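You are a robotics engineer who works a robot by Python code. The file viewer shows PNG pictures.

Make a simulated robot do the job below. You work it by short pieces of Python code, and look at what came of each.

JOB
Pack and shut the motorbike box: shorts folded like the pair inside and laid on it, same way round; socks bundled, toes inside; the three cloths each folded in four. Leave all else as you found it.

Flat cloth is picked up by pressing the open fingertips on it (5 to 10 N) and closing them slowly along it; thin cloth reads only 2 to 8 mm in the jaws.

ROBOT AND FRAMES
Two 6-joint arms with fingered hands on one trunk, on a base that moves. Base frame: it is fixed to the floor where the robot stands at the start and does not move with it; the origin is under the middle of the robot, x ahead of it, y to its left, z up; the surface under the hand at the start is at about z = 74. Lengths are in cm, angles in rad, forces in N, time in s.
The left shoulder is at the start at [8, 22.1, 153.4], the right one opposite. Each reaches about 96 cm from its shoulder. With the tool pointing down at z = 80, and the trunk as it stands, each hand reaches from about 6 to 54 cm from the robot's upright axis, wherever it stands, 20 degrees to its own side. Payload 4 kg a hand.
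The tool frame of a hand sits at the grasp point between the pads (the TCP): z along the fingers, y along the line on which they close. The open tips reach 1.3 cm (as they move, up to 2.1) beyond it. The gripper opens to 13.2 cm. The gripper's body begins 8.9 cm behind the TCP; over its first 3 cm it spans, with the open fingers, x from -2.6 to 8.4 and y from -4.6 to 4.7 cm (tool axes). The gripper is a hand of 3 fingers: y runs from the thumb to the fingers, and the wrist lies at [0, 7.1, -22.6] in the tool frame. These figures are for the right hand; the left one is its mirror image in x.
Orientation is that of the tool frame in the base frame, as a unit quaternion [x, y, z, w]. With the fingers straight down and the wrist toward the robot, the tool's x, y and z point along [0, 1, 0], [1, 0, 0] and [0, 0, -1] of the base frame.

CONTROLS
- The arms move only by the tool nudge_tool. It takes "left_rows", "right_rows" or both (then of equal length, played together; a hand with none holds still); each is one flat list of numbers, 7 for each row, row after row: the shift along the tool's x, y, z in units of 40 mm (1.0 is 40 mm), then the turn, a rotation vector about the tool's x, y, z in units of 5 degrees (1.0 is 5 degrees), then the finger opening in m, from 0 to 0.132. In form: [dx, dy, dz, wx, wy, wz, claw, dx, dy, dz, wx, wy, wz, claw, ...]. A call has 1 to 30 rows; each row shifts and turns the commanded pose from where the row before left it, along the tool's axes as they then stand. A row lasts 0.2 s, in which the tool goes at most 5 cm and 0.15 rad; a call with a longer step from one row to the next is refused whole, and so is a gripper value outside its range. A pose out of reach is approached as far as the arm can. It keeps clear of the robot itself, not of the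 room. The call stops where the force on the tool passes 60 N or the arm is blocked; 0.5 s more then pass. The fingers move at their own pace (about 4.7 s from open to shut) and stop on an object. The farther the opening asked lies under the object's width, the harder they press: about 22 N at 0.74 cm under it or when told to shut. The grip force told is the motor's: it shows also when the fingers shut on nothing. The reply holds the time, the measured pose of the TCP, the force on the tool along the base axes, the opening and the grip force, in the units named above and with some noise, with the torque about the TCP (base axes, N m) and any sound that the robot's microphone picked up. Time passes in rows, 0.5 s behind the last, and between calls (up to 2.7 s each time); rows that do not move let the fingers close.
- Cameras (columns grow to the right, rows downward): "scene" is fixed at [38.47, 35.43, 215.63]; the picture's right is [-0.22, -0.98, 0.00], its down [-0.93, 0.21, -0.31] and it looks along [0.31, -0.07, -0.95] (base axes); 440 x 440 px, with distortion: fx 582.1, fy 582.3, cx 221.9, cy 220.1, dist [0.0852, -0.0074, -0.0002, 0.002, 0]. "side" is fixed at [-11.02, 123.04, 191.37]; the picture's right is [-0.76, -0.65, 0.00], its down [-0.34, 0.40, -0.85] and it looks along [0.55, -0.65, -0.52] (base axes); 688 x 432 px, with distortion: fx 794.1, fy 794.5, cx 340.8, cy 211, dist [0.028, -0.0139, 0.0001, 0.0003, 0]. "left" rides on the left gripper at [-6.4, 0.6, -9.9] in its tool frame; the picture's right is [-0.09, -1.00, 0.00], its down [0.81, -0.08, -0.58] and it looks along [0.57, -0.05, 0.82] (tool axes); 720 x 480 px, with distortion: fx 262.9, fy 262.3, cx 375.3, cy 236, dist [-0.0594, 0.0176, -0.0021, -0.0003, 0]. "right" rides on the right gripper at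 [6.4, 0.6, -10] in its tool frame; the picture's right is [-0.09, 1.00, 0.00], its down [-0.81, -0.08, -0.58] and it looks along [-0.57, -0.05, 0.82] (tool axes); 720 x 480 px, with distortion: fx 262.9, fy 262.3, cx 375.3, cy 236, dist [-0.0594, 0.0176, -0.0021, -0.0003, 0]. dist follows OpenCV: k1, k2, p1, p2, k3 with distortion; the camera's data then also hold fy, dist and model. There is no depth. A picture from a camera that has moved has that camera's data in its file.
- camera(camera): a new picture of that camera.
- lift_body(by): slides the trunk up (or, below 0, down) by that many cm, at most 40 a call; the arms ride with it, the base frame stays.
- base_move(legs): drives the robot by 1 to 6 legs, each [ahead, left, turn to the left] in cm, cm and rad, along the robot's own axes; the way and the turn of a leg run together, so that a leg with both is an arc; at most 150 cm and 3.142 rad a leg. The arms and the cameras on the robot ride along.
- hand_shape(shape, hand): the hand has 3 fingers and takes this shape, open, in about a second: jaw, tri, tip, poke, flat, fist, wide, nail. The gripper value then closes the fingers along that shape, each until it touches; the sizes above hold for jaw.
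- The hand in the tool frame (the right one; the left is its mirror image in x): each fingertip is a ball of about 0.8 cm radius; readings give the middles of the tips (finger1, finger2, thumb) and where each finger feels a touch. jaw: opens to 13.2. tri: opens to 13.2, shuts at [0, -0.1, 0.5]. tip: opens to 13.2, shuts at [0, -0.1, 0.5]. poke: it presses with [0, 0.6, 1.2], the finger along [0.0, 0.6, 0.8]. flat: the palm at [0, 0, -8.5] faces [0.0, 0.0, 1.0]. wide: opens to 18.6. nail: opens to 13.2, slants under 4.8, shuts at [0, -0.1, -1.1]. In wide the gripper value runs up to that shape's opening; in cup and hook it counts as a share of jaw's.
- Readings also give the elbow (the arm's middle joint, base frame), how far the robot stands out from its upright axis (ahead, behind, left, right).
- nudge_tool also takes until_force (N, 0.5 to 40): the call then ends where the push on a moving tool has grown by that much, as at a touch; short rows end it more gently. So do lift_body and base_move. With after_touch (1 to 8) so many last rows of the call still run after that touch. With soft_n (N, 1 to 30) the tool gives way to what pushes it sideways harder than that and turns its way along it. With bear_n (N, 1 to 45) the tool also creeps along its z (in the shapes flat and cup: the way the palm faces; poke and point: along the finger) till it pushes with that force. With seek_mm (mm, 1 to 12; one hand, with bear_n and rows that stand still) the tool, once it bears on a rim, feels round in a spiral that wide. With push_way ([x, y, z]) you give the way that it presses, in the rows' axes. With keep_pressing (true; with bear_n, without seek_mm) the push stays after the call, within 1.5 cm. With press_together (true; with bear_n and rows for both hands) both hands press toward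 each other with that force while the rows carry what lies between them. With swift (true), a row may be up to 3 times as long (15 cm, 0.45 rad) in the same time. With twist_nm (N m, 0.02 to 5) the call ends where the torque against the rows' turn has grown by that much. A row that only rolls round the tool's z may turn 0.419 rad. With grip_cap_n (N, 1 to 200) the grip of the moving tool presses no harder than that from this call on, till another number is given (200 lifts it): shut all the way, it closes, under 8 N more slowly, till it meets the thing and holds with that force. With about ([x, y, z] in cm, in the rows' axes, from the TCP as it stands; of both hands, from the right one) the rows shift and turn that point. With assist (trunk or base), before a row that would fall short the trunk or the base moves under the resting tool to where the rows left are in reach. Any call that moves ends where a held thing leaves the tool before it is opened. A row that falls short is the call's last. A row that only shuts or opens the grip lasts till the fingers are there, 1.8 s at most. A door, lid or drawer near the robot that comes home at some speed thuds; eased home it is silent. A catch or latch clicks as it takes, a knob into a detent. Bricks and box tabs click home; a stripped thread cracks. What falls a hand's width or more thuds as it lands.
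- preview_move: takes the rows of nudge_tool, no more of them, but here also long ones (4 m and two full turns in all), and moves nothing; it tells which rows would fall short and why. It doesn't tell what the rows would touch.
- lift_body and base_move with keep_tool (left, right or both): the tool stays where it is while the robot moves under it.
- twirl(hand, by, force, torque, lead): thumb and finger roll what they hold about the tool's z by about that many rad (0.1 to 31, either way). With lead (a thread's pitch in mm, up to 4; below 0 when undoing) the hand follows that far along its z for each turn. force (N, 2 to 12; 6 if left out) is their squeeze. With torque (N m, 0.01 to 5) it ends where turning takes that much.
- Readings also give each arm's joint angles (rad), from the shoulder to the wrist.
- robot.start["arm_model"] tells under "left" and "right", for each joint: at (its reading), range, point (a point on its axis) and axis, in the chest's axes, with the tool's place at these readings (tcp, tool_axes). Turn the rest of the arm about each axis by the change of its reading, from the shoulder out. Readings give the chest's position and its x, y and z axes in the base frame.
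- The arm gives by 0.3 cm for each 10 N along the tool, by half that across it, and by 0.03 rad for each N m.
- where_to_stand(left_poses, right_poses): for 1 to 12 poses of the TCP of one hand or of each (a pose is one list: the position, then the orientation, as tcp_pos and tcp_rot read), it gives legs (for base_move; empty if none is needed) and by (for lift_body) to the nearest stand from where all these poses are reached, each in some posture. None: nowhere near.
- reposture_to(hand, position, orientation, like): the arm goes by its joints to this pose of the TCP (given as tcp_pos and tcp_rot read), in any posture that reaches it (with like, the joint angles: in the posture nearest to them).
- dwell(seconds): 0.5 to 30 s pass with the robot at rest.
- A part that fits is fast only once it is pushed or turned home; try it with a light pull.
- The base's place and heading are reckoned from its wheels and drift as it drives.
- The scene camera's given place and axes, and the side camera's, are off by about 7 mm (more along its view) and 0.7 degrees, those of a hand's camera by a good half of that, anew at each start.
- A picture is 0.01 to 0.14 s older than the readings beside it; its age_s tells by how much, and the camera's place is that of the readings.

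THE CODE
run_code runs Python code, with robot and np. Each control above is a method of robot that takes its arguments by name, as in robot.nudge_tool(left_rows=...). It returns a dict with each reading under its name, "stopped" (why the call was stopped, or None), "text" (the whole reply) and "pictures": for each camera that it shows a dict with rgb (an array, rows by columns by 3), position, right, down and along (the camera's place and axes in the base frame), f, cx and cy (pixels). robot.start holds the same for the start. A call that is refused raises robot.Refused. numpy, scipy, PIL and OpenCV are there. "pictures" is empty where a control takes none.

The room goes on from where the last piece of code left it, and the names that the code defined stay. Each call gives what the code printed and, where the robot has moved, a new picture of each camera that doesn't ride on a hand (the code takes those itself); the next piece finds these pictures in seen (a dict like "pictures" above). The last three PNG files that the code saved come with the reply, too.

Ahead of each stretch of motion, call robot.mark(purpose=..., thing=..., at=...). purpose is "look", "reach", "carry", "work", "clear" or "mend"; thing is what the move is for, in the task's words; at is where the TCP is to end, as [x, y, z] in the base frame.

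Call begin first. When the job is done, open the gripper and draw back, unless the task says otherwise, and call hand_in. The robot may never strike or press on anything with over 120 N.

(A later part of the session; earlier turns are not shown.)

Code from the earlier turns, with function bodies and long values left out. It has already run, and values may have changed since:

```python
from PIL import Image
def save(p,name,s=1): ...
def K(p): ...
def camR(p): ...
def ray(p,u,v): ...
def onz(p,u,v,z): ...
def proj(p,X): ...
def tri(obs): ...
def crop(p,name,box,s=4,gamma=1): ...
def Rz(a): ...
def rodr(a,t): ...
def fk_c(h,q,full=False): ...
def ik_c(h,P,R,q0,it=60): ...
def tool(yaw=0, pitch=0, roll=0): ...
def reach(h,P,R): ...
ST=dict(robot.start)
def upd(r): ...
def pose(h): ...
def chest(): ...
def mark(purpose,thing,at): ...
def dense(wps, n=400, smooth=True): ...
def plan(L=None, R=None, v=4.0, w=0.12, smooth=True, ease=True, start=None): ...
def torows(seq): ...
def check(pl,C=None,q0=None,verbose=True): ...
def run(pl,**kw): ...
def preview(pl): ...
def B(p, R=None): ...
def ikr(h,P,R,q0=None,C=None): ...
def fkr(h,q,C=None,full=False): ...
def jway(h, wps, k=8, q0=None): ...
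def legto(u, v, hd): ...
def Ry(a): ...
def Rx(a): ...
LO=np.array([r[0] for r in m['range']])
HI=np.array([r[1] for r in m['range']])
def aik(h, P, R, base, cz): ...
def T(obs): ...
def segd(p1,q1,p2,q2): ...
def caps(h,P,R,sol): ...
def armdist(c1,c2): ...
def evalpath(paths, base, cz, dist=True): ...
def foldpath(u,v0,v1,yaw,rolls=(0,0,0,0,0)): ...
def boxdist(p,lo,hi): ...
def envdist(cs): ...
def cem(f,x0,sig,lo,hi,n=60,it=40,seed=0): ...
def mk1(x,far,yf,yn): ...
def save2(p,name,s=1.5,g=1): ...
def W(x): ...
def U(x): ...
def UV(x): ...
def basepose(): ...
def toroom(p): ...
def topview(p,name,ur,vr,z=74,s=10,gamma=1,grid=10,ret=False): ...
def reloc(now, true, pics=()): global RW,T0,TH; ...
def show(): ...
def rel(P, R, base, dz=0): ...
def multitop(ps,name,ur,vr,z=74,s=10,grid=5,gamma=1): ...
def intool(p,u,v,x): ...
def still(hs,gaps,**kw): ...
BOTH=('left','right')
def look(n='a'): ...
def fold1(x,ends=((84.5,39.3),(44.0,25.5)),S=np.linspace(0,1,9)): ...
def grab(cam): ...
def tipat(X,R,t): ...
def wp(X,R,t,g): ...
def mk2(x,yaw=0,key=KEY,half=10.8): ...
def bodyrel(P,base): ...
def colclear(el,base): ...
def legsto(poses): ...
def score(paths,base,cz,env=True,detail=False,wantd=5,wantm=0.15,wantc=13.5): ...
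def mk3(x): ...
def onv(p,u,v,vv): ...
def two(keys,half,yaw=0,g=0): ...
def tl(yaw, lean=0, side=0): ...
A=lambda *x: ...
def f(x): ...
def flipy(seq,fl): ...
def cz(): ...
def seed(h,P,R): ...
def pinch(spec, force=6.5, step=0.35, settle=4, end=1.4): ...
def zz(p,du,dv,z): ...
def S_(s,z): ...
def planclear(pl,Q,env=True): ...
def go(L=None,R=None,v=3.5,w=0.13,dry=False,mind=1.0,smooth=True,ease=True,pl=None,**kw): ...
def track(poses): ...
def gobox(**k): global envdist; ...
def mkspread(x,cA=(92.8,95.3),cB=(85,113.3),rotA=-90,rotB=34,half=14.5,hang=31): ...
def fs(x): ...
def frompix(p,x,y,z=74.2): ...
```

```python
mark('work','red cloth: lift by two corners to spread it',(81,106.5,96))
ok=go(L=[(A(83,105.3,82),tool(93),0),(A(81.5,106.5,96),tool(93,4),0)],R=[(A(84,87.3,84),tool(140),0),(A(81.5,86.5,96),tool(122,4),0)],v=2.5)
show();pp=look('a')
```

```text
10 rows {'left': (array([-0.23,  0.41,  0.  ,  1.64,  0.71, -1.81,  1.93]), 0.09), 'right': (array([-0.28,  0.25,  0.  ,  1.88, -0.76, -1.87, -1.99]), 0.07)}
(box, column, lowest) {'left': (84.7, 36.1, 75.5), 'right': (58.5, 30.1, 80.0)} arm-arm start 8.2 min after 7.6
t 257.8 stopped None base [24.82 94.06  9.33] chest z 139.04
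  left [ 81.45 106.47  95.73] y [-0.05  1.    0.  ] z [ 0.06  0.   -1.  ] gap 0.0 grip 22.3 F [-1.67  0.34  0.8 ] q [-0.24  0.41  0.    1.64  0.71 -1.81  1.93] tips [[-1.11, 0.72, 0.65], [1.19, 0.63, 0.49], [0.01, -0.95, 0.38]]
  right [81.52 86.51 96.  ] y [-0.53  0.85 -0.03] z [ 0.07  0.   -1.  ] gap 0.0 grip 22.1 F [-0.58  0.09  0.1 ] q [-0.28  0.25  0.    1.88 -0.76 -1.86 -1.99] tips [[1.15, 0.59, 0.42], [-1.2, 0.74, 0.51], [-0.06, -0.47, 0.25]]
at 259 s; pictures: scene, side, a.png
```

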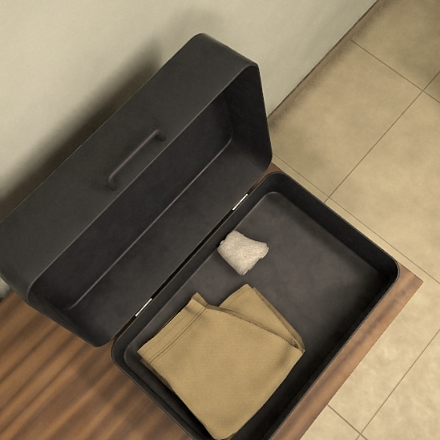

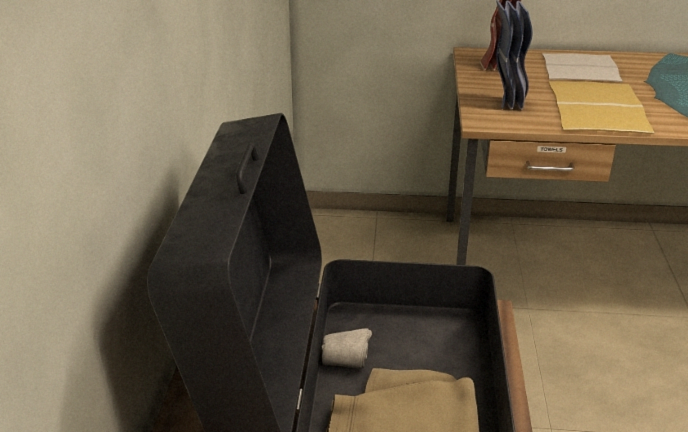

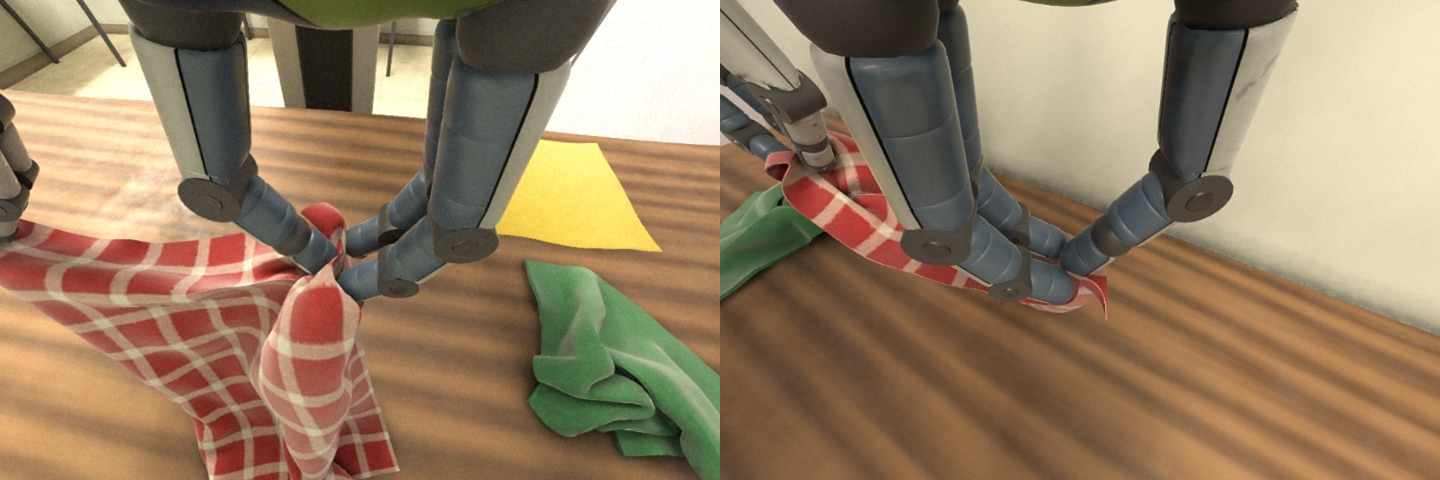

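```python
mark('work','red cloth: lift by two corners to spread it',(83,107.5,108))
ok=go(L=[(A(83,107.5,108),tool(93,10),0)],R=[(A(83,86.3,108),tool(115,10),0)],v=2.5)
show();pp=look('a')
```

```text
6 rows {'left': (array([-0.21,  0.54,  0.  ,  1.81,  0.76, -1.97,  2.06]), 0.04), 'right': (array([-0.29,  0.42,  0.  ,  2.01, -0.91, -2.01, -2.1 ]), 0.04)}
(box, column, lowest) {'left': (85.9, 36.5, 95.7), 'right': (59.7, 31.3, 96.0)} arm-arm start 7.9 min after 7.9
NOT RUN, short: [('right', 5, 0.8, 0.04), ('right', 6, 1.2, 0.05)]
t 257.8 stopped None base [24.82 94.06  9.33] chest z 139.04
  left [ 81.45 106.47  95.73] y [-0.05  1.    0.  ] z [ 0.06  0.   -1.  ] gap 0.0 grip 22.3 F [-1.67  0.34  0.8 ] q [-0.24  0.41  0.    1.64  0.71 -1.81  1.93] tips [[-1.11, 0.72, 0.65], [1.19, 0.63, 0.49], [0.01, -0.95, 0.38]]
  right [81.52 86.51 96.  ] y [-0.53  0.85 -0.03] z [ 0.07  0.   -1.  ] gap 0.0 grip 22.1 F [-0.58  0.09  0.1 ] q [-0.28  0.25  0.    1.88 -0.76 -1.86 -1.99] tips [[1.15, 0.59, 0.42], [-1.2, 0.74, 0.51], [-0.06, -0.47, 0.25]]
at 259 s; pictures: a.png
```

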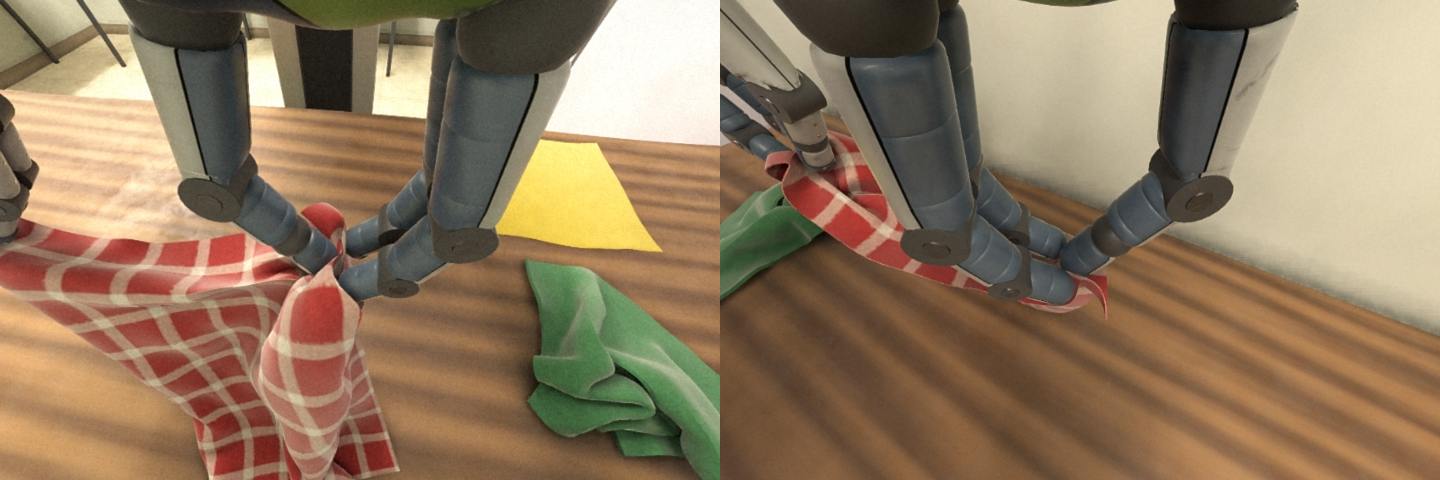

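```python
ok=go(L=[(A(85,107.5,108),tool(93,16),0)],R=[(A(85,86.3,108),tool(115,16),0)],v=2.5)
show();pp=look('a')
```

```text
7 rows {'left': (array([-0.21,  0.53,  0.  ,  1.82,  0.73, -1.89,  1.97]), 0.04), 'right': (array([-0.29,  0.4 ,  0.  ,  2.01, -0.91, -1.96, -2.03]), 0.03)}
(box, column, lowest) {'left': (85.9, 36.5, 95.7), 'right': (59.7, 31.3, 96.0)} arm-arm start 7.9 min after 7.9
t 264.2 stopped None base [24.82 94.06  9.33] chest z 139.04
  left [ 84.92 107.5  108.02] y [-0.05  1.   -0.01] z [ 0.28  0.   -0.96] gap 0.0 grip 22.3 F [-0.79  0.14  0.6 ] q [-0.22  0.52  0.    1.83  0.72 -1.89  1.97] tips [[-1.11, 0.72, 0.65], [1.19, 0.63, 0.49], [0.01, -0.95, 0.38]]
  right [ 85.02  86.29 107.96] y [-0.41  0.91 -0.12] z [ 0.27 -0.   -0.96] gap 0.0 grip 22.1 F [0.44 1.32 0.6 ] q [-0.29  0.4   0.    2.01 -0.91 -1.96 -2.03] tips [[1.15, 0.59, 0.42], [-1.26, 0.73, 0.53], [-0.06, -0.47, 0.25]]
at 265 s; pictures: scene, side, a.png
```

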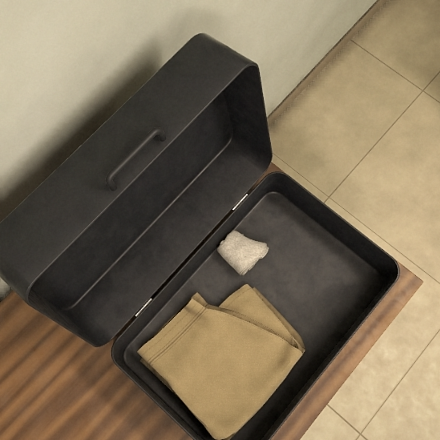

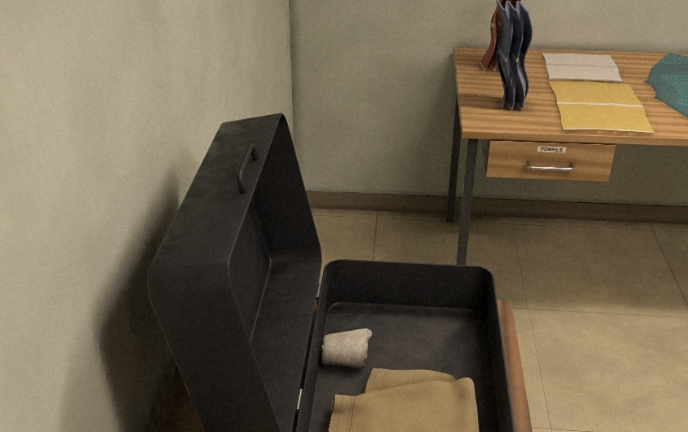

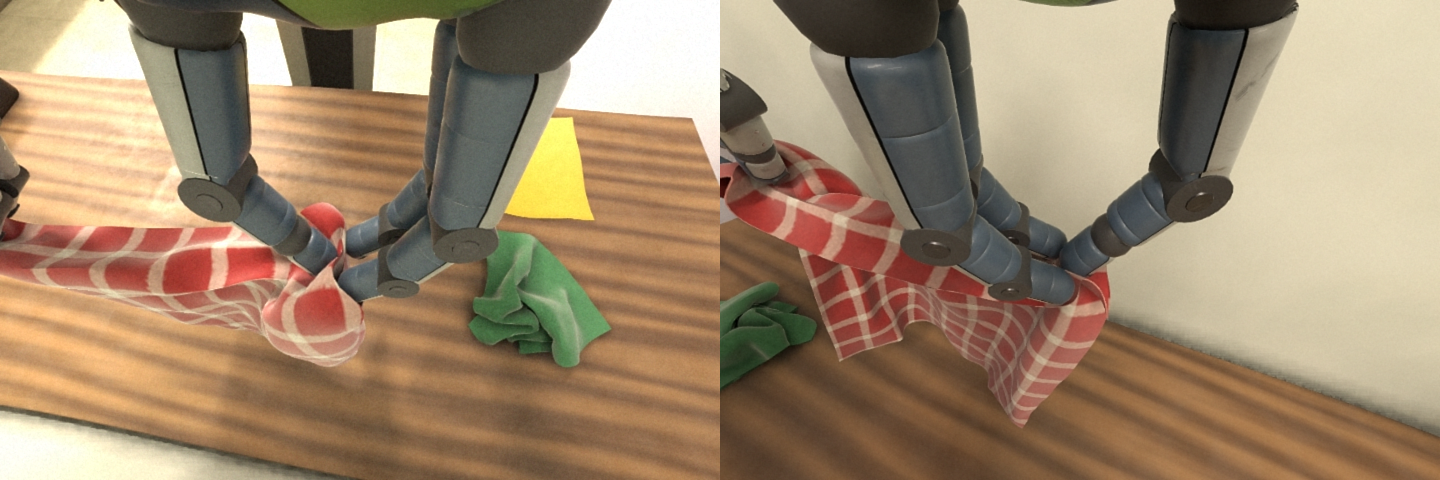

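```python
keys=[(92,108,16),(88.5,104,14),(79,93,10),(69.5,82.5,4),(62.5,78.3,0),(57,77.2,0)]
Ls=[(A(u,107.5,z),tool(93,p),0) for u,z,p in keys]
Rs=[(A(u,86.3,z),tool(112,p),0) for u,z,p in keys]
ok=go(L=Ls,R=Rs,v=2.5,dry=True)
if ok:
    mark('work','red cloth: draw it out flat on the table',(57,107.5,77.2))
    ok=go(L=Ls,R=Rs,v=2.5)
show();pp=look('a')
```

```text
23 rows {'left': (array([-0.26, -0.28,  0.  ,  1.91,  0.69, -1.52,  1.72]), 0.11), 'right': (array([-0.66, -0.32,  0.  ,  1.93, -0.66, -1.89, -1.25]), 0.09)}
(box, column, lowest) {'left': (87.0, 15.8, 77.2), 'right': (49.0, 18.4, 77.2)} arm-arm start 8.2 min after 8.1
23 rows {'left': (array([-0.26, -0.28,  0.  ,  1.91,  0.69, -1.52,  1.72]), 0.11), 'right': (array([-0.66, -0.32,  0.  ,  1.93, -0.66, -1.89, -1.25]), 0.09)}
(box, column, lowest) {'left': (87.0, 15.8, 77.2), 'right': (49.0, 18.4, 77.2)} arm-arm start 8.2 min after 8.1
t 270.6 stopped None base [24.82 94.06  9.33] chest z 139.04
  left [ 57.12 107.55  77.17] y [-0.05  1.   -0.  ] z [-0. -0. -1.] gap 0.0 grip 22.2 F [-1.52  0.35  1.8 ] q [-0.26 -0.28  0.    1.9   0.69 -1.51  1.71] tips [[-1.11, 0.72, 0.65], [1.19, 0.63, 0.49], [0.01, -0.95, 0.38]]
  right [57.11 86.35 77.09] y [-0.37  0.93 -0.  ] z [ 0. -0. -1.] gap 0.0 grip 22.0 F [-0.15 -0.65 -0.1 ] q [-0.66 -0.31  0.    1.92 -0.66 -1.88 -1.25] tips [[1.15, 0.59, 0.42], [-1.12, 0.7, 0.48], [-0.06, -0.47, 0.25]]
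at 271 s; pictures: scene, side, a.png
```

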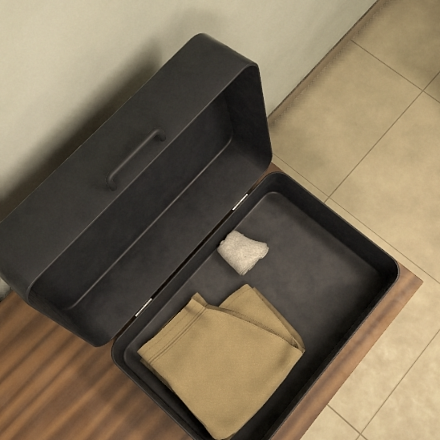

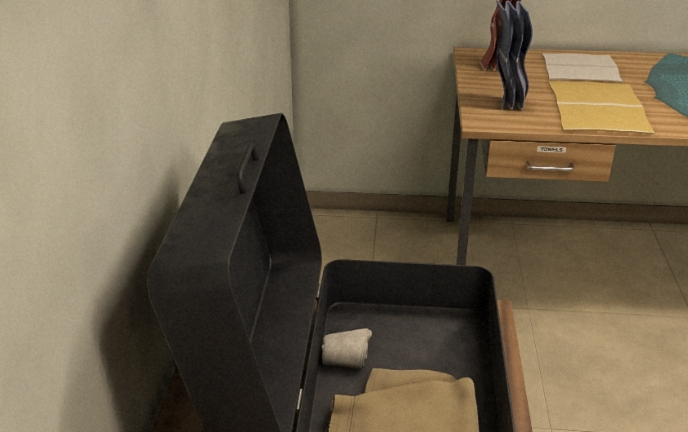

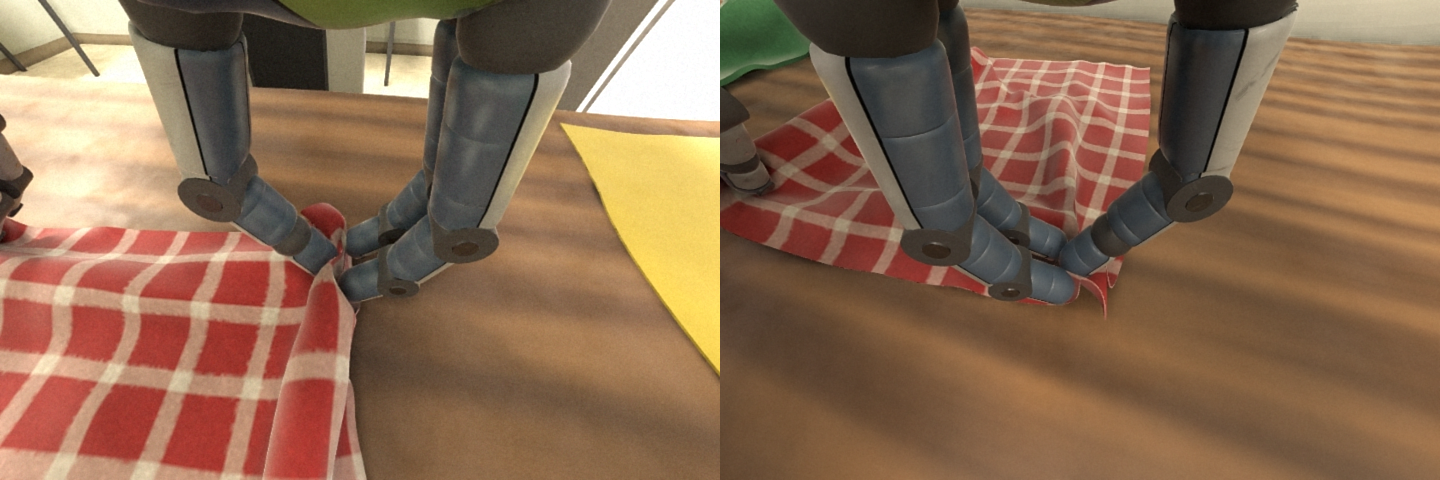

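```python
def unpinch(spec,force=3,step=0.5,settle=2):
    # spec {hand:(gap1, shift along tool y)}
    off=np.mean([UV(ST[h+'_force'])[2] for h in spec]) if False else 0
    n=int(np.ceil((max(g for g,_ in spec.values())-0.9)/step));kw={}
    for h,(g1,sh) in spec.items():
        rows=[[0,0,0,0,0,0,0.]]*settle
        for i in range(1,n+1): rows.append([0,(sh/n if abs(sh)>.05 else 0.02*(-1)**i)/4,0,0,0,0,(0.9+(g1-0.9)*i/n)/100])
        kw[h+'_rows']=[float(x) for r in rows for x in r]
    return upd(robot.nudge_tool(**kw,bear_n=float(force)))
mark('work','red cloth: lay the held corners down and smooth them',(56.3,109.7,75.8))
ok=go(L=[(A(56.3,107.3,75.7),tool(91),0)],R=[(A(56.3,86.4,75.7),tool(105),0)],v=1.0)
show()
r=unpinch({'left':(5.0,2.4),'right':(4.6,-2.2)},force=3.5)
show();pp=look('a')
```

```text
2 rows {'left': (array([-0.26, -0.29,  0.  ,  1.87,  0.7 , -1.5 ,  1.67]), 0.02), 'right': (array([-0.66, -0.3 ,  0.  ,  1.88, -0.62, -1.93, -1.12]), 0.07)}
(box, column, lowest) {'left': (86.8, 15.6, 75.7), 'right': (49.1, 18.4, 75.7)} arm-arm start 8.1 min after 7.5
t 272.1 stopped None base [24.82 94.06  9.33] chest z 139.05
  left [ 56.24 107.31  75.67] y [-0.02  1.   -0.  ] z [-0. -0. -1.] gap 0.0 grip 21.6 F [-1.36  0.87  2.5 ] q [-0.27 -0.29  0.    1.86  0.69 -1.49  1.67] tips [[-1.11, 0.72, 0.65], [1.19, 0.63, 0.49], [0.01, -0.95, 0.38]]
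  right [56.25 86.38 75.75] y [-0.26  0.97 -0.  ] z [-0. -0. -1.] gap 0.0 grip 22.3 F [-0.18 -0.37  0.6 ] q [-0.66 -0.3   0.    1.87 -0.62 -1.93 -1.11] tips [[1.15, 0.59, 0.42], [-1.12, 0.7, 0.48], [-0.06, -0.47, 0.25]]
t 274.7 stopped None base [24.82 94.06  9.33] chest z 139.04
  left [ 56.18 109.69  75.67] y [-0.02  1.   -0.  ] z [-0. -0. -1.] gap 4.94 grip 0.0 F [-1.6   0.42  2.1 ] q [-0.18 -0.29  0.    1.87  0.7  -1.55  1.6 ] tips [[-1.26, 3.34, 0.59], [1.15, 3.28, 0.58], [0.01, -3.39, 0.47]]
  right [56.89 84.3  75.71] y [-0.26  0.97  0.  ] z [ 0.  0. -1.] gap 4.51 grip 0.0 F [-0.32 -0.38  0.2 ] q [-0.59 -0.33  0.    1.89 -0.64 -1.87 -1.18] tips [[1.13, 3.13, 0.46], [-1.17, 3.08, 0.48], [-0.02, -3.2, 0.41]]
at 275 s; pictures: scene, side, a.png
```

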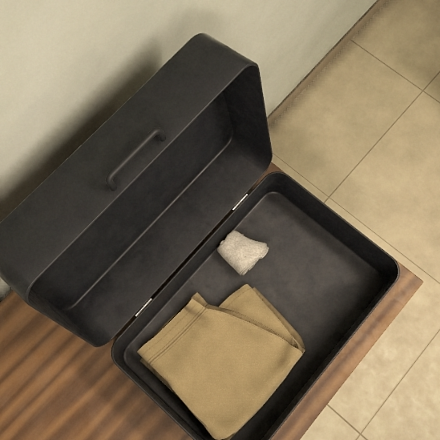

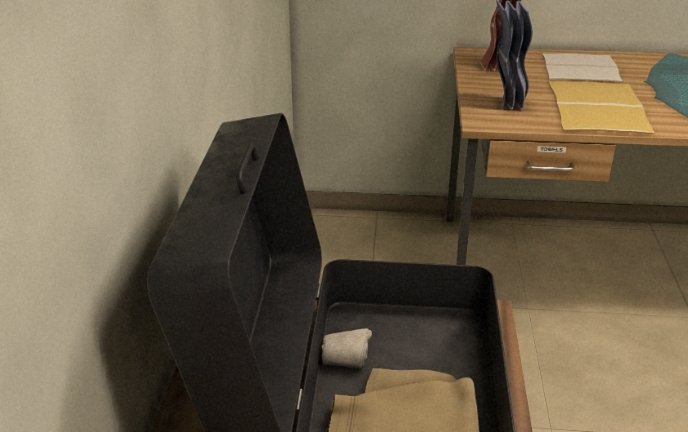

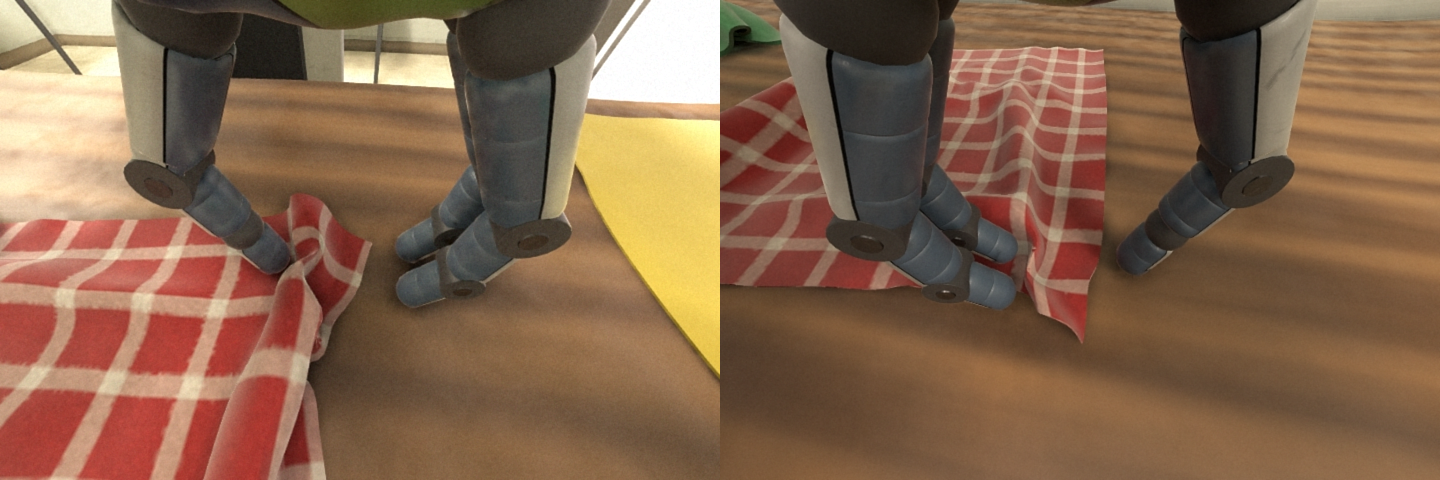

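```python
def foldpaths(cu,cv,S,dirv,dv_end,lean2=10,near='left',ins=2.5):
    far='right' if near=='left' else 'left';half=S/2-ins;H=S/2+74.1+2
    P={near:[],far:[]}
    ve=cv+dv_end   # where the fold ends
    for v,z in[(cv,75.7),(cv,H),(ve-dirv*(S/2+2),H),(ve,76.5),(ve,82)]:
        P[near].append((A(cu-half,v,z),tool(90)));P[far].append((A(cu+half,v,z),tool(90)))
    vc=ve-dirv*S/4
    for z in(75.8,H+2):
        P['left'].append((A(cu,vc+5.8,z),tool(180,0,-lean2)));P['right'].append((A(cu,vc-5.8,z),tool(180,0,lean2)))
    return P
for dirv,dv in[(1,8),(1,14),(-1,-8),(-1,-14),(-1,-19)]:
  for near in('left',):
    P=foldpaths(70.5,98,33.4,dirv,dv,near=near)
    print(dirv,dv,near,'now',[np.round(x,2) for x in np.array(score(P,basepose(),cz(),env=False,detail=True),dtype=object)[[0,1,2,5]]])
    f=lambda x:score(P,x[:3],x[3],env=False,wantm=0.25)+0.01*np.hypot(x[0]-24.8,x[1]-94)+0.005*abs(x[2]-9.3)+0.01*abs(x[3]-139)
    c,x=cem(f,[24,85,25,139],[5,10,15,3],[5,50,-30,130],[33,130,70,150],n=40,it=18)
    print('   best',round(c,2),x.round(1),[np.round(y,2) for y in np.array(score(P,x[:3],x[3],env=False,detail=True),dtype=object)[[0,1,2,5]]])
```

```text
1 8 left now [np.float64(66.45), np.int64(-9), np.float64(-4.7), np.float64(16.44)]
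   best 28.53 [ 32.8  81.   50.2 150. ] [np.float64(19.11), np.float64(-0.2), np.float64(2.91), np.float64(11.69)]
1 14 left now [np.float64(100.79), np.int64(-9), np.float64(-1.51), np.float64(15.09)]
   best 26.41 [ 33.   85.3  53.2 150. ] [np.float64(17.69), np.float64(-0.18), np.float64(3.43), np.float64(11.56)]
-1 -8 left now [np.float64(37.93), np.float64(-0.14), np.float64(0.32), np.float64(17.61)]
   best 26.19 [ 26.9  81.2  45.9 150. ] [np.float64(15.59), np.float64(-0.11), np.float64(5.25), np.float64(11.68)]
-1 -14 left now [np.float64(39.57), np.float64(-0.14), np.float64(-2.5), np.float64(16.26)]
   best 36.45 [ 33.   92.   17.1 150. ] [np.float64(32.1), np.float64(-0.09), np.float64(1.47), np.float64(12.53)]
-1 -19 left now [np.float64(46.22), np.float64(-0.14), np.float64(-5.06), np.float64(14.76)]
   best 41.5 [ 33.   91.4  11.8 147.5] [np.float64(36.9), np.float64(-0.12), np.float64(-1.31), np.float64(11.19)]
at 275 s; pictures: none, as the robot has not moved
```

```python
print(LO,HI)
def foldpaths(cu,cv,S,dirv,dv_end,x,ins=2.5,near='left'):
    # x: near pitch low, near pitch high, far pitch low, far pitch high, roll high, lean2 L, lean2 R, pitch2 low, pitch2 high
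    far='right' if near=='left' else 'left';half=S/2-ins;H=S/2+74.1+1.5
    P={near:[],far:[]};ve=cv+dv_end
    for v,z in[(cv,75.7),(cv,H),(ve-dirv*(S/2+2),H),(ve,76.5),(ve,82)]:
        hi=z>85
        P[near].append((A(cu-half,v,z),tool(90,x[1] if hi else x[0],x[4] if hi else 0)));P[far].append((A(cu+half,v,z),tool(90,x[3] if hi else x[2],x[4] if hi else 0)))
    vc=ve-dirv*S/4
    for z in(75.8,H+2):
        p=x[8] if z>85 else x[7]
        P['left'].append((A(cu,vc+5.8,z),tool(180,p,-x[5])));P['right'].append((A(cu,vc-5.8,z),tool(180,p,x[6])))
    return P
x0=[0,5,5,10,0,10,10,0,5];lo=[-12,-20,-12,-20,-20,0,0,-3,-20];hi=[12,20,12,20,20,15,15,3,25]
for dirv,dv in[(1,4),(1,10),(-1,-4),(-1,-10)]:
    f=lambda x:score(foldpaths(70.5,98,33.4,dirv,dv,x[4:]),x[:3],x[3],env=False,wantm=0.2,wantc=12.5,wantd=4)+0.01*np.hypot(x[0]-24.8,x[1]-94)+0.005*abs(x[2]-9.3)+0.01*abs(x[3]-139)+0.003*np.abs(x[4:]).sum()
    c,x=cem(f,[24,85,25,142]+x0,[5,10,15,4]+[6]*9,[5,50,-30,130]+lo,[33,130,70,156]+hi,n=60,it=25)
    d=score(foldpaths(70.5,98,33.4,dirv,dv,x[4:]),x[:3],x[3],env=False,detail=True)
    print(dirv,dv,'best',round(c,2),x.round(1),np.round([d[1],d[2],d[5]],2))
    for h in BOTH: print(h,np.round(d[4][h],2)[:,[0,1,3,4,5,6]].tolist())
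```

```text
[-1.87 -1.15  0.    0.03 -2.86 -2.01 -3.  ] [1.87 2.16 0.   2.57 2.86 2.01 3.  ]
1 4 best 23.92 [ 21.4  79.6  45.5 144.2   5.9   2.9   9.5   5.9  -4.1  13.6   6.4   3.
  19.4] [-0.13 -2.22 11.13]
left [[-0.69, 0.16, 1.24, 0.71, -1.43, 1.32], [-0.66, 0.18, 1.69, 0.8, -1.84, 1.66], [-0.99, 0.2, 1.67, 0.74, -1.62, 1.89], [-0.6, 0.17, 1.25, 0.7, -1.51, 1.27], [-0.6, 0.15, 1.45, 0.7, -1.64, 1.38], [-0.71, 0.47, 0.77, 0.46, -0.53, 2.85], [-0.72, 0.2, 1.62, 0.26, -0.8, 3.13]]
right [[0.05, 0.48, 0.77, -0.6, -1.66, -0.7], [0.05, 0.45, 1.3, -0.73, -2.14, -1.07], [0.29, 0.21, 1.65, -0.82, -2.05, -1.36], [-0.0, 0.61, 0.57, -0.57, -1.63, -0.62], [-0.0, 0.5, 0.92, -0.59, -1.84, -0.75], [0.13, -0.32, 1.73, -0.52, -0.81, -2.19], [-0.06, -0.46, 2.27, -0.76, -1.09, -2.12]]
1 10 best 1.24 [ 32.8  80.1  54.8 151.5   2.7  20.   11.1  18.2  19.1  14.1   1.3   0.7
  20.8] [ 0.18  3.99 12.83]
left [[-0.8, 0.05, 1.16, 0.71, -1.36, 1.19], [-1.02, -0.24, 1.94, 0.37, -1.41, 1.45], [-1.3, -0.19, 1.9, 0.27, -1.32, 1.72], [-0.54, 0.12, 1.09, 0.65, -1.52, 1.01], [-0.54, 0.06, 1.34, 0.65, -1.66, 1.12], [-0.69, 0.39, 0.66, 0.78, -0.51, 2.38], [-0.67, -0.0, 1.64, 0.6, -0.7, 2.73]]
right [[0.06, 0.16, 1.0, -0.54, -1.65, -0.51], [0.14, -0.15, 1.87, -0.46, -1.81, -0.69], [0.37, -0.31, 2.0, -0.46, -1.69, -0.88], [-0.07, 0.49, 0.52, -0.48, -1.58, -0.34], [-0.07, 0.34, 0.95, -0.49, -1.82, -0.47], [-0.22, -0.35, 1.54, -0.78, -1.02, -1.59], [-0.58, -0.5, 2.08, -1.06, -1.54, -1.58]]
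-1 -4 best 0.68 [ 32.3  81.9  37.4 151.9   1.6   3.1  10.   19.1  19.9  13.9   2.6   0.8
  18.1] [ 0.21  4.16 18.44]
left [[-0.63, -0.11, 1.32, 0.73, -1.29, 1.3], [-0.9, -0.19, 1.93, 0.33, -1.6, 1.82], [-0.42, -0.2, 1.93, 0.36, -1.77, 1.37], [-0.76, -0.11, 1.35, 0.74, -1.23, 1.41], [-0.76, -0.17, 1.57, 0.71, -1.36, 1.53], [-0.41, 0.16, 0.99, 0.66, -0.57, 2.53], [-0.39, -0.14, 1.8, 0.54, -0.74, 2.79]]
right [[-0.24, 0.41, 0.63, -0.53, -1.55, -0.46], [-0.18, -0.02, 1.72, -0.45, -1.79, -0.65], [-0.38, 0.31, 1.3, -0.42, -1.79, -0.42], [-0.18, 0.26, 0.89, -0.56, -1.62, -0.56], [-0.18, 0.17, 1.18, -0.57, -1.79, -0.68], [-0.51, -0.16, 1.37, -0.77, -1.0, -1.6], [-0.73, -0.3, 1.95, -0.99, -1.44, -1.7]]
-1 -10 best 0.77 [ 32.   79.4  47.9 154.    0.7   2.4   7.9  18.7  20.   14.3   1.9  -2.1
  21.3] [ 0.2   4.09 15.44]
left [[-0.7, 0.07, 1.06, 0.72, -1.31, 1.17], [-0.93, -0.1, 1.77, 0.34, -1.61, 1.67], [-0.68, -0.09, 1.77, 0.35, -1.69, 1.44], [-0.98, 0.05, 1.1, 0.77, -1.16, 1.39], [-0.98, -0.02, 1.36, 0.72, -1.29, 1.52], [-0.66, 0.42, 0.53, 0.8, -0.43, 2.4], [-0.64, -0.07, 1.64, 0.54, -0.58, 2.8]]
right [[-0.05, 0.41, 0.54, -0.51, -1.49, -0.45], [-0.0, -0.07, 1.71, -0.44, -1.74, -0.62], [-0.14, 0.12, 1.5, -0.42, -1.77, -0.48], [0.12, 0.1, 1.03, -0.59, -1.56, -0.67], [0.12, 0.03, 1.3, -0.59, -1.72, -0.78], [-0.22, -0.3, 1.42, -0.74, -0.89, -1.67], [-0.62, -0.49, 2.0, -1.07, -1.43, -1.54]]
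at 275 s; pictures: none, as the robot has not moved
```

```python
for dirv,dv in[(-1,-14),(-1,-18)]:
    f=lambda x:score(foldpaths(70.5,98,33.4,dirv,dv,x[4:]),x[:3],x[3],env=False,wantm=0.2,wantc=12.5,wantd=4)+0.01*np.hypot(x[0]-24.8,x[1]-94)+0.005*abs(x[2]-9.3)+0.01*abs(x[3]-139)+0.003*np.abs(x[4:]).sum()
    c,x=cem(f,[31,76,40,152,1,3,8,18,19,14,2,0,18],[3,6,8,3]+[3]*9,[5,50,-30,130]+lo,[32,130,70,156]+hi,n=60,it=25)
    d=score(foldpaths(70.5,98,33.4,dirv,dv,x[4:]),x[:3],x[3],env=False,detail=True)
    print(dirv,dv,'best',round(c,2),x.round(1),np.round([d[1],d[2],d[5]],2))
    for h in BOTH: print(h,np.round(d[4][h],2)[:,[0,1,3,4,5,6]].tolist())
multitop([pp['right']],'b.png',(45,95),(70,125),z=74.3,s=12)
```

```text
-1 -14 best 0.82 [ 31.5  76.6  52.1 152.8  -1.9   2.7   7.2  19.7  19.9  14.5   2.6   1.8
  25. ] [ 0.2   4.15 13.08]
left [[-0.69, 0.15, 0.98, 0.68, -1.4, 1.15], [-0.9, -0.05, 1.76, 0.35, -1.67, 1.58], [-0.77, -0.04, 1.75, 0.36, -1.71, 1.46], [-1.05, 0.12, 1.05, 0.75, -1.21, 1.44], [-1.05, 0.05, 1.31, 0.72, -1.35, 1.57], [-0.74, 0.4, 0.59, 0.85, -0.41, 2.38], [-0.74, -0.05, 1.63, 0.56, -0.51, 2.8]]
right [[0.01, 0.41, 0.59, -0.49, -1.54, -0.47], [0.03, -0.05, 1.73, -0.45, -1.78, -0.59], [-0.04, 0.05, 1.62, -0.44, -1.8, -0.52], [0.25, 0.03, 1.16, -0.6, -1.58, -0.76], [0.25, -0.03, 1.4, -0.61, -1.73, -0.86], [-0.15, -0.39, 1.51, -0.83, -0.87, -1.6], [-0.61, -0.58, 2.05, -1.14, -1.46, -1.47]]
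-1 -18 best 0.91 [ 32.   73.1  55.1 152.7   8.3   1.2  12.   20.   19.9  15.    0.    2.6
  25. ] [ 0.2   4.05 12.49]
left [[-0.61, 0.09, 1.06, 0.71, -1.37, 0.94], [-0.84, -0.01, 1.72, 0.35, -1.73, 1.49], [-0.82, -0.01, 1.72, 0.35, -1.73, 1.48], [-1.11, 0.02, 1.17, 0.78, -1.08, 1.33], [-1.11, -0.04, 1.42, 0.72, -1.22, 1.46], [-0.79, 0.42, 0.55, 0.92, -0.39, 2.31], [-0.78, -0.04, 1.61, 0.57, -0.52, 2.79]]
right [[-0.02, 0.44, 0.54, -0.51, -1.52, -0.34], [0.03, -0.02, 1.69, -0.45, -1.8, -0.54], [0.02, -0.01, 1.68, -0.45, -1.8, -0.52], [0.3, -0.05, 1.25, -0.65, -1.55, -0.69], [0.3, -0.12, 1.48, -0.65, -1.69, -0.8], [-0.13, -0.42, 1.53, -0.85, -0.93, -1.58], [-0.6, -0.6, 2.07, -1.14, -1.52, -1.48]]
at 275 s; pictures: b.png
```

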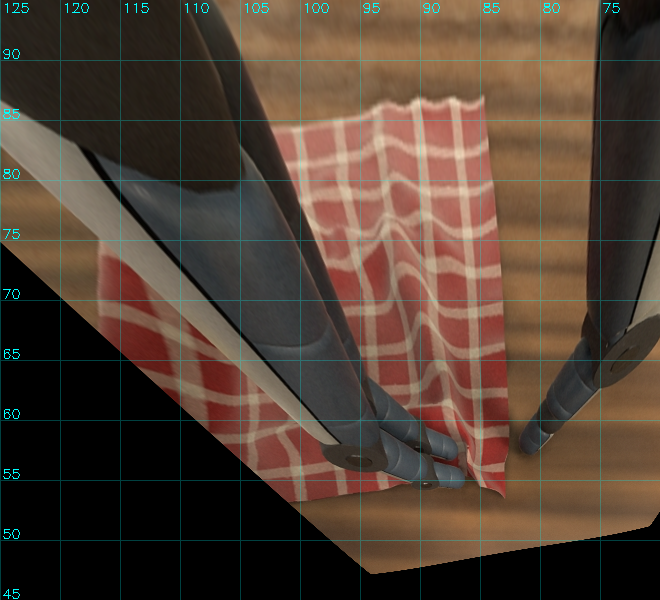

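```python
mark('clear','red cloth',(56.2,109.7,89))
upd(robot.lift_body(by=13.5));show()
p0=look('a')
lg,ed=track([(31.5,79,45)])
mark('reach','red cloth: stance for folding',(48,110,89))
upd(robot.base_move(legs=lg));show()
pp=look('b')
multitop([p0['right'],pp['right'],pp['left']],'c.png',(40,95),(75,130),z=74.3,s=9)
```

```text
t 277.0 stopped None base [24.82 94.06  9.33] chest z 152.53
  left [ 56.17 109.73  89.14] y [-0.02  1.   -0.  ] z [-0. -0. -1.] gap 4.94 grip 0.1 F [-1.83  0.61  1.2 ] q [-0.18 -0.29  0.    1.87  0.7  -1.55  1.6 ] tips [[-1.26, 3.34, 0.59], [1.15, 3.28, 0.58], [0.01, -3.39, 0.47]]
  right [56.87 84.3  89.21] y [-0.26  0.97 -0.  ] z [-0. -0. -1.] gap 4.54 grip 0.1 F [-0.14 -0.01  0.1 ] q [-0.59 -0.33  0.    1.89 -0.64 -1.88 -1.17] tips [[1.13, 3.13, 0.46], [-1.21, 3.06, 0.52], [-0.02, -3.2, 0.41]]
left [(55, 110, 90.4), (54, 110, 90.6), (53, 110, 90.8), (52, 111, 90.9), (51, 111, 90.2), (50, 110, 87.7), (49, 110, 85.2), (48, 110, 82.7)]
right [(58, 85, 52.6), (59, 85, 51.1), (60, 86, 49.9), (60, 87, 49.0), (61, 87, 48.3), (62, 88, 47.8), (63, 89, 47.4), (63, 90, 46.9)]
base u max 31.5
t 283.1 stopped stopped in leg 1: the robot was blocked (the scanner: something stands in the base's way); the commanded pose is now the measured one base [29.62 81.43 40.73] chest z 152.53
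  left [ 48.51 110.87  89.18] y [-0.54  0.84 -0.  ] z [-0. -0. -1.] gap 4.94 grip 0.0 F [-1.83 -0.17  1.5 ] q [-0.18 -0.3   0.    1.87  0.7  -1.55  1.6 ] tips [[-1.26, 3.34, 0.59], [1.15, 3.28, 0.58], [0.01, -3.39, 0.47]]
  right [62.27 89.48 89.25] y [-0.72  0.7  -0.  ] z [ 0. -0. -1.] gap 4.54 grip 0.1 F [-0.47 -0.26 -0.2 ] q [-0.59 -0.33  0.    1.9  -0.64 -1.88 -1.18] tips [[1.13, 3.13, 0.46], [-1.21, 3.06, 0.52], [-0.02, -3.2, 0.41]]
  > stops so far: 1
  > stopped in leg 1: the robot was blocked (the scanner: something stands in the base's way); the commanded pose is now the measured one
at 283 s; pictures: scene, side, a.png, b.png, c.png
```

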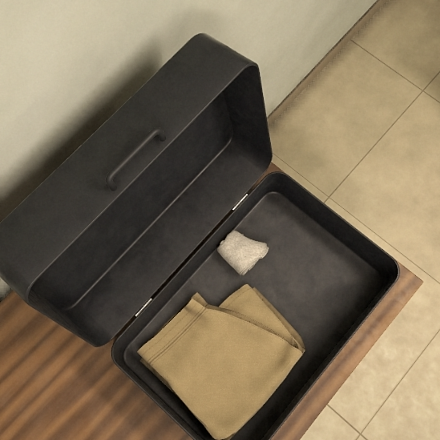

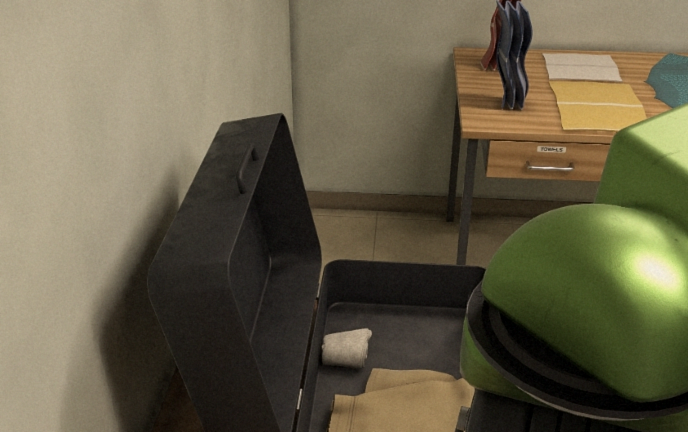

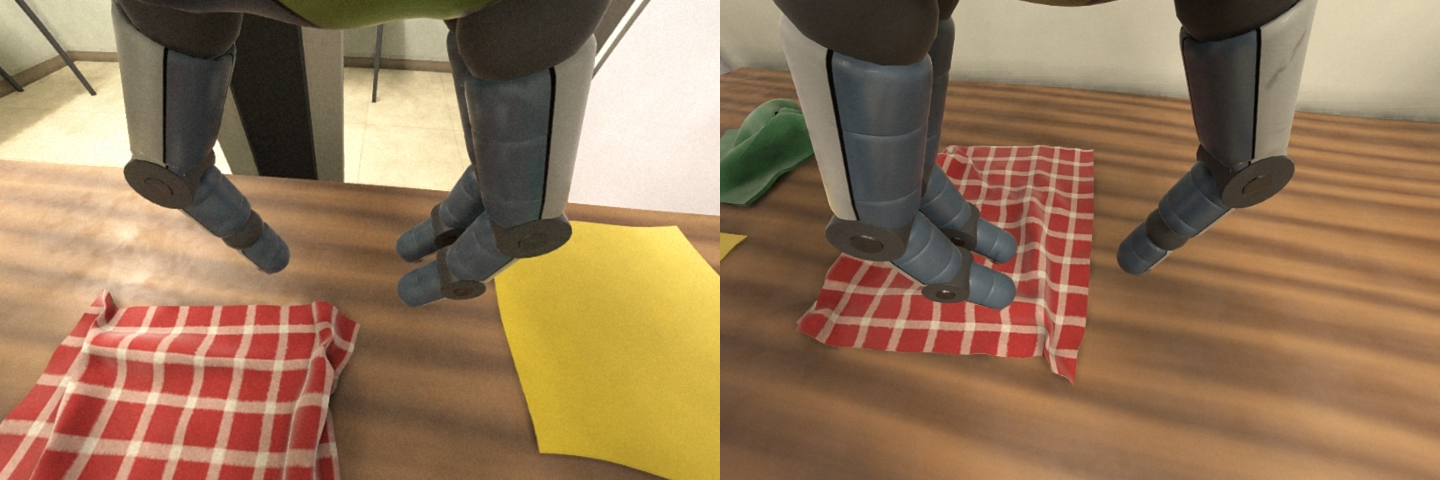

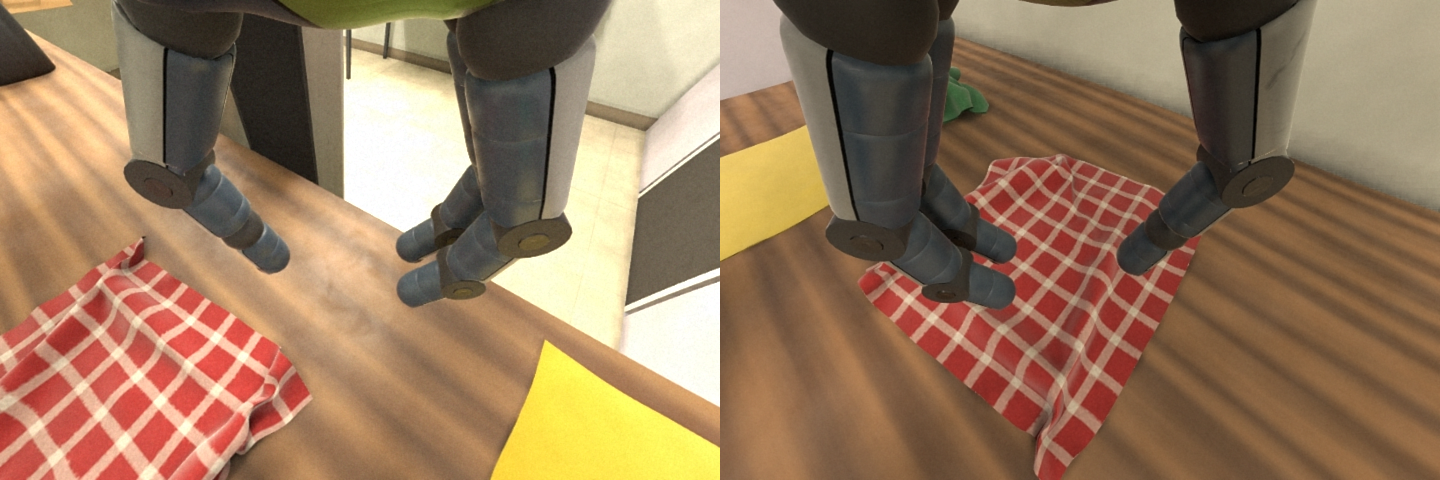

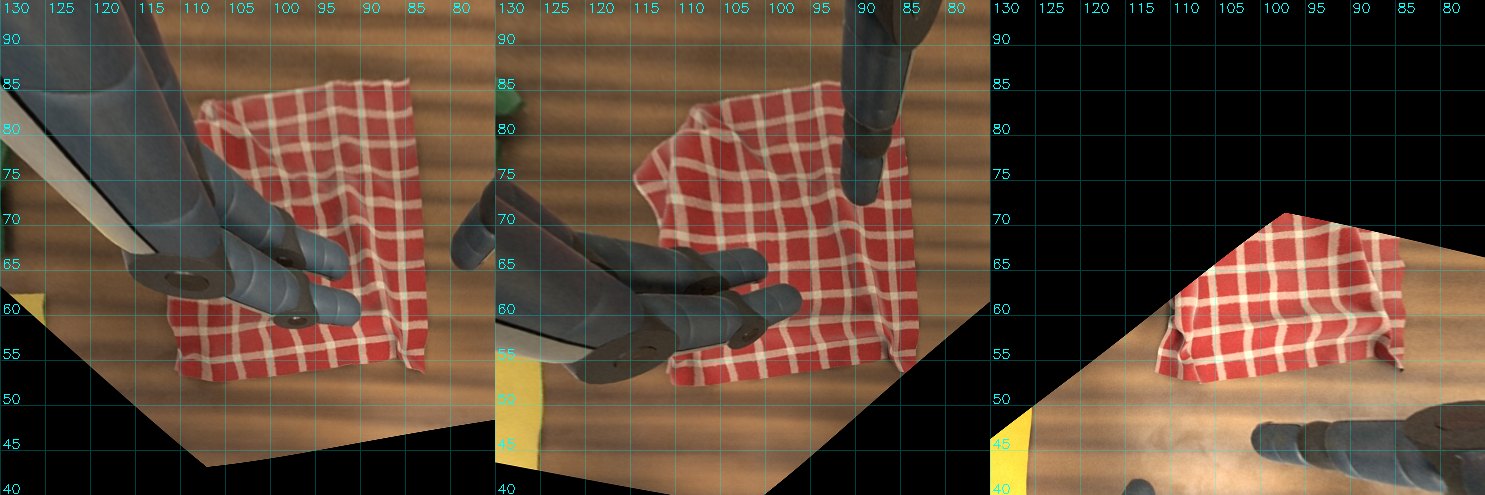

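```python
multitop([p0['right'],pp['right']],'a.png',(50,90),(80,118),z=74.3,s=20)
multitop([p0['left'],pp['left']],'b.png',(50,80),(80,118),z=74.3,s=20)
crop(pp['right'],'c.png',(210,130,500,480),3,1) if False else None
im=Image.fromarray(np.asarray(pp['right']['rgb'])[::-1,::-1]).crop((120,130,520,480)).resize((1200,1050),Image.LANCZOS);im.save('c.png')
```

```text
at 283 s; pictures: a.png, b.png, c.png
```

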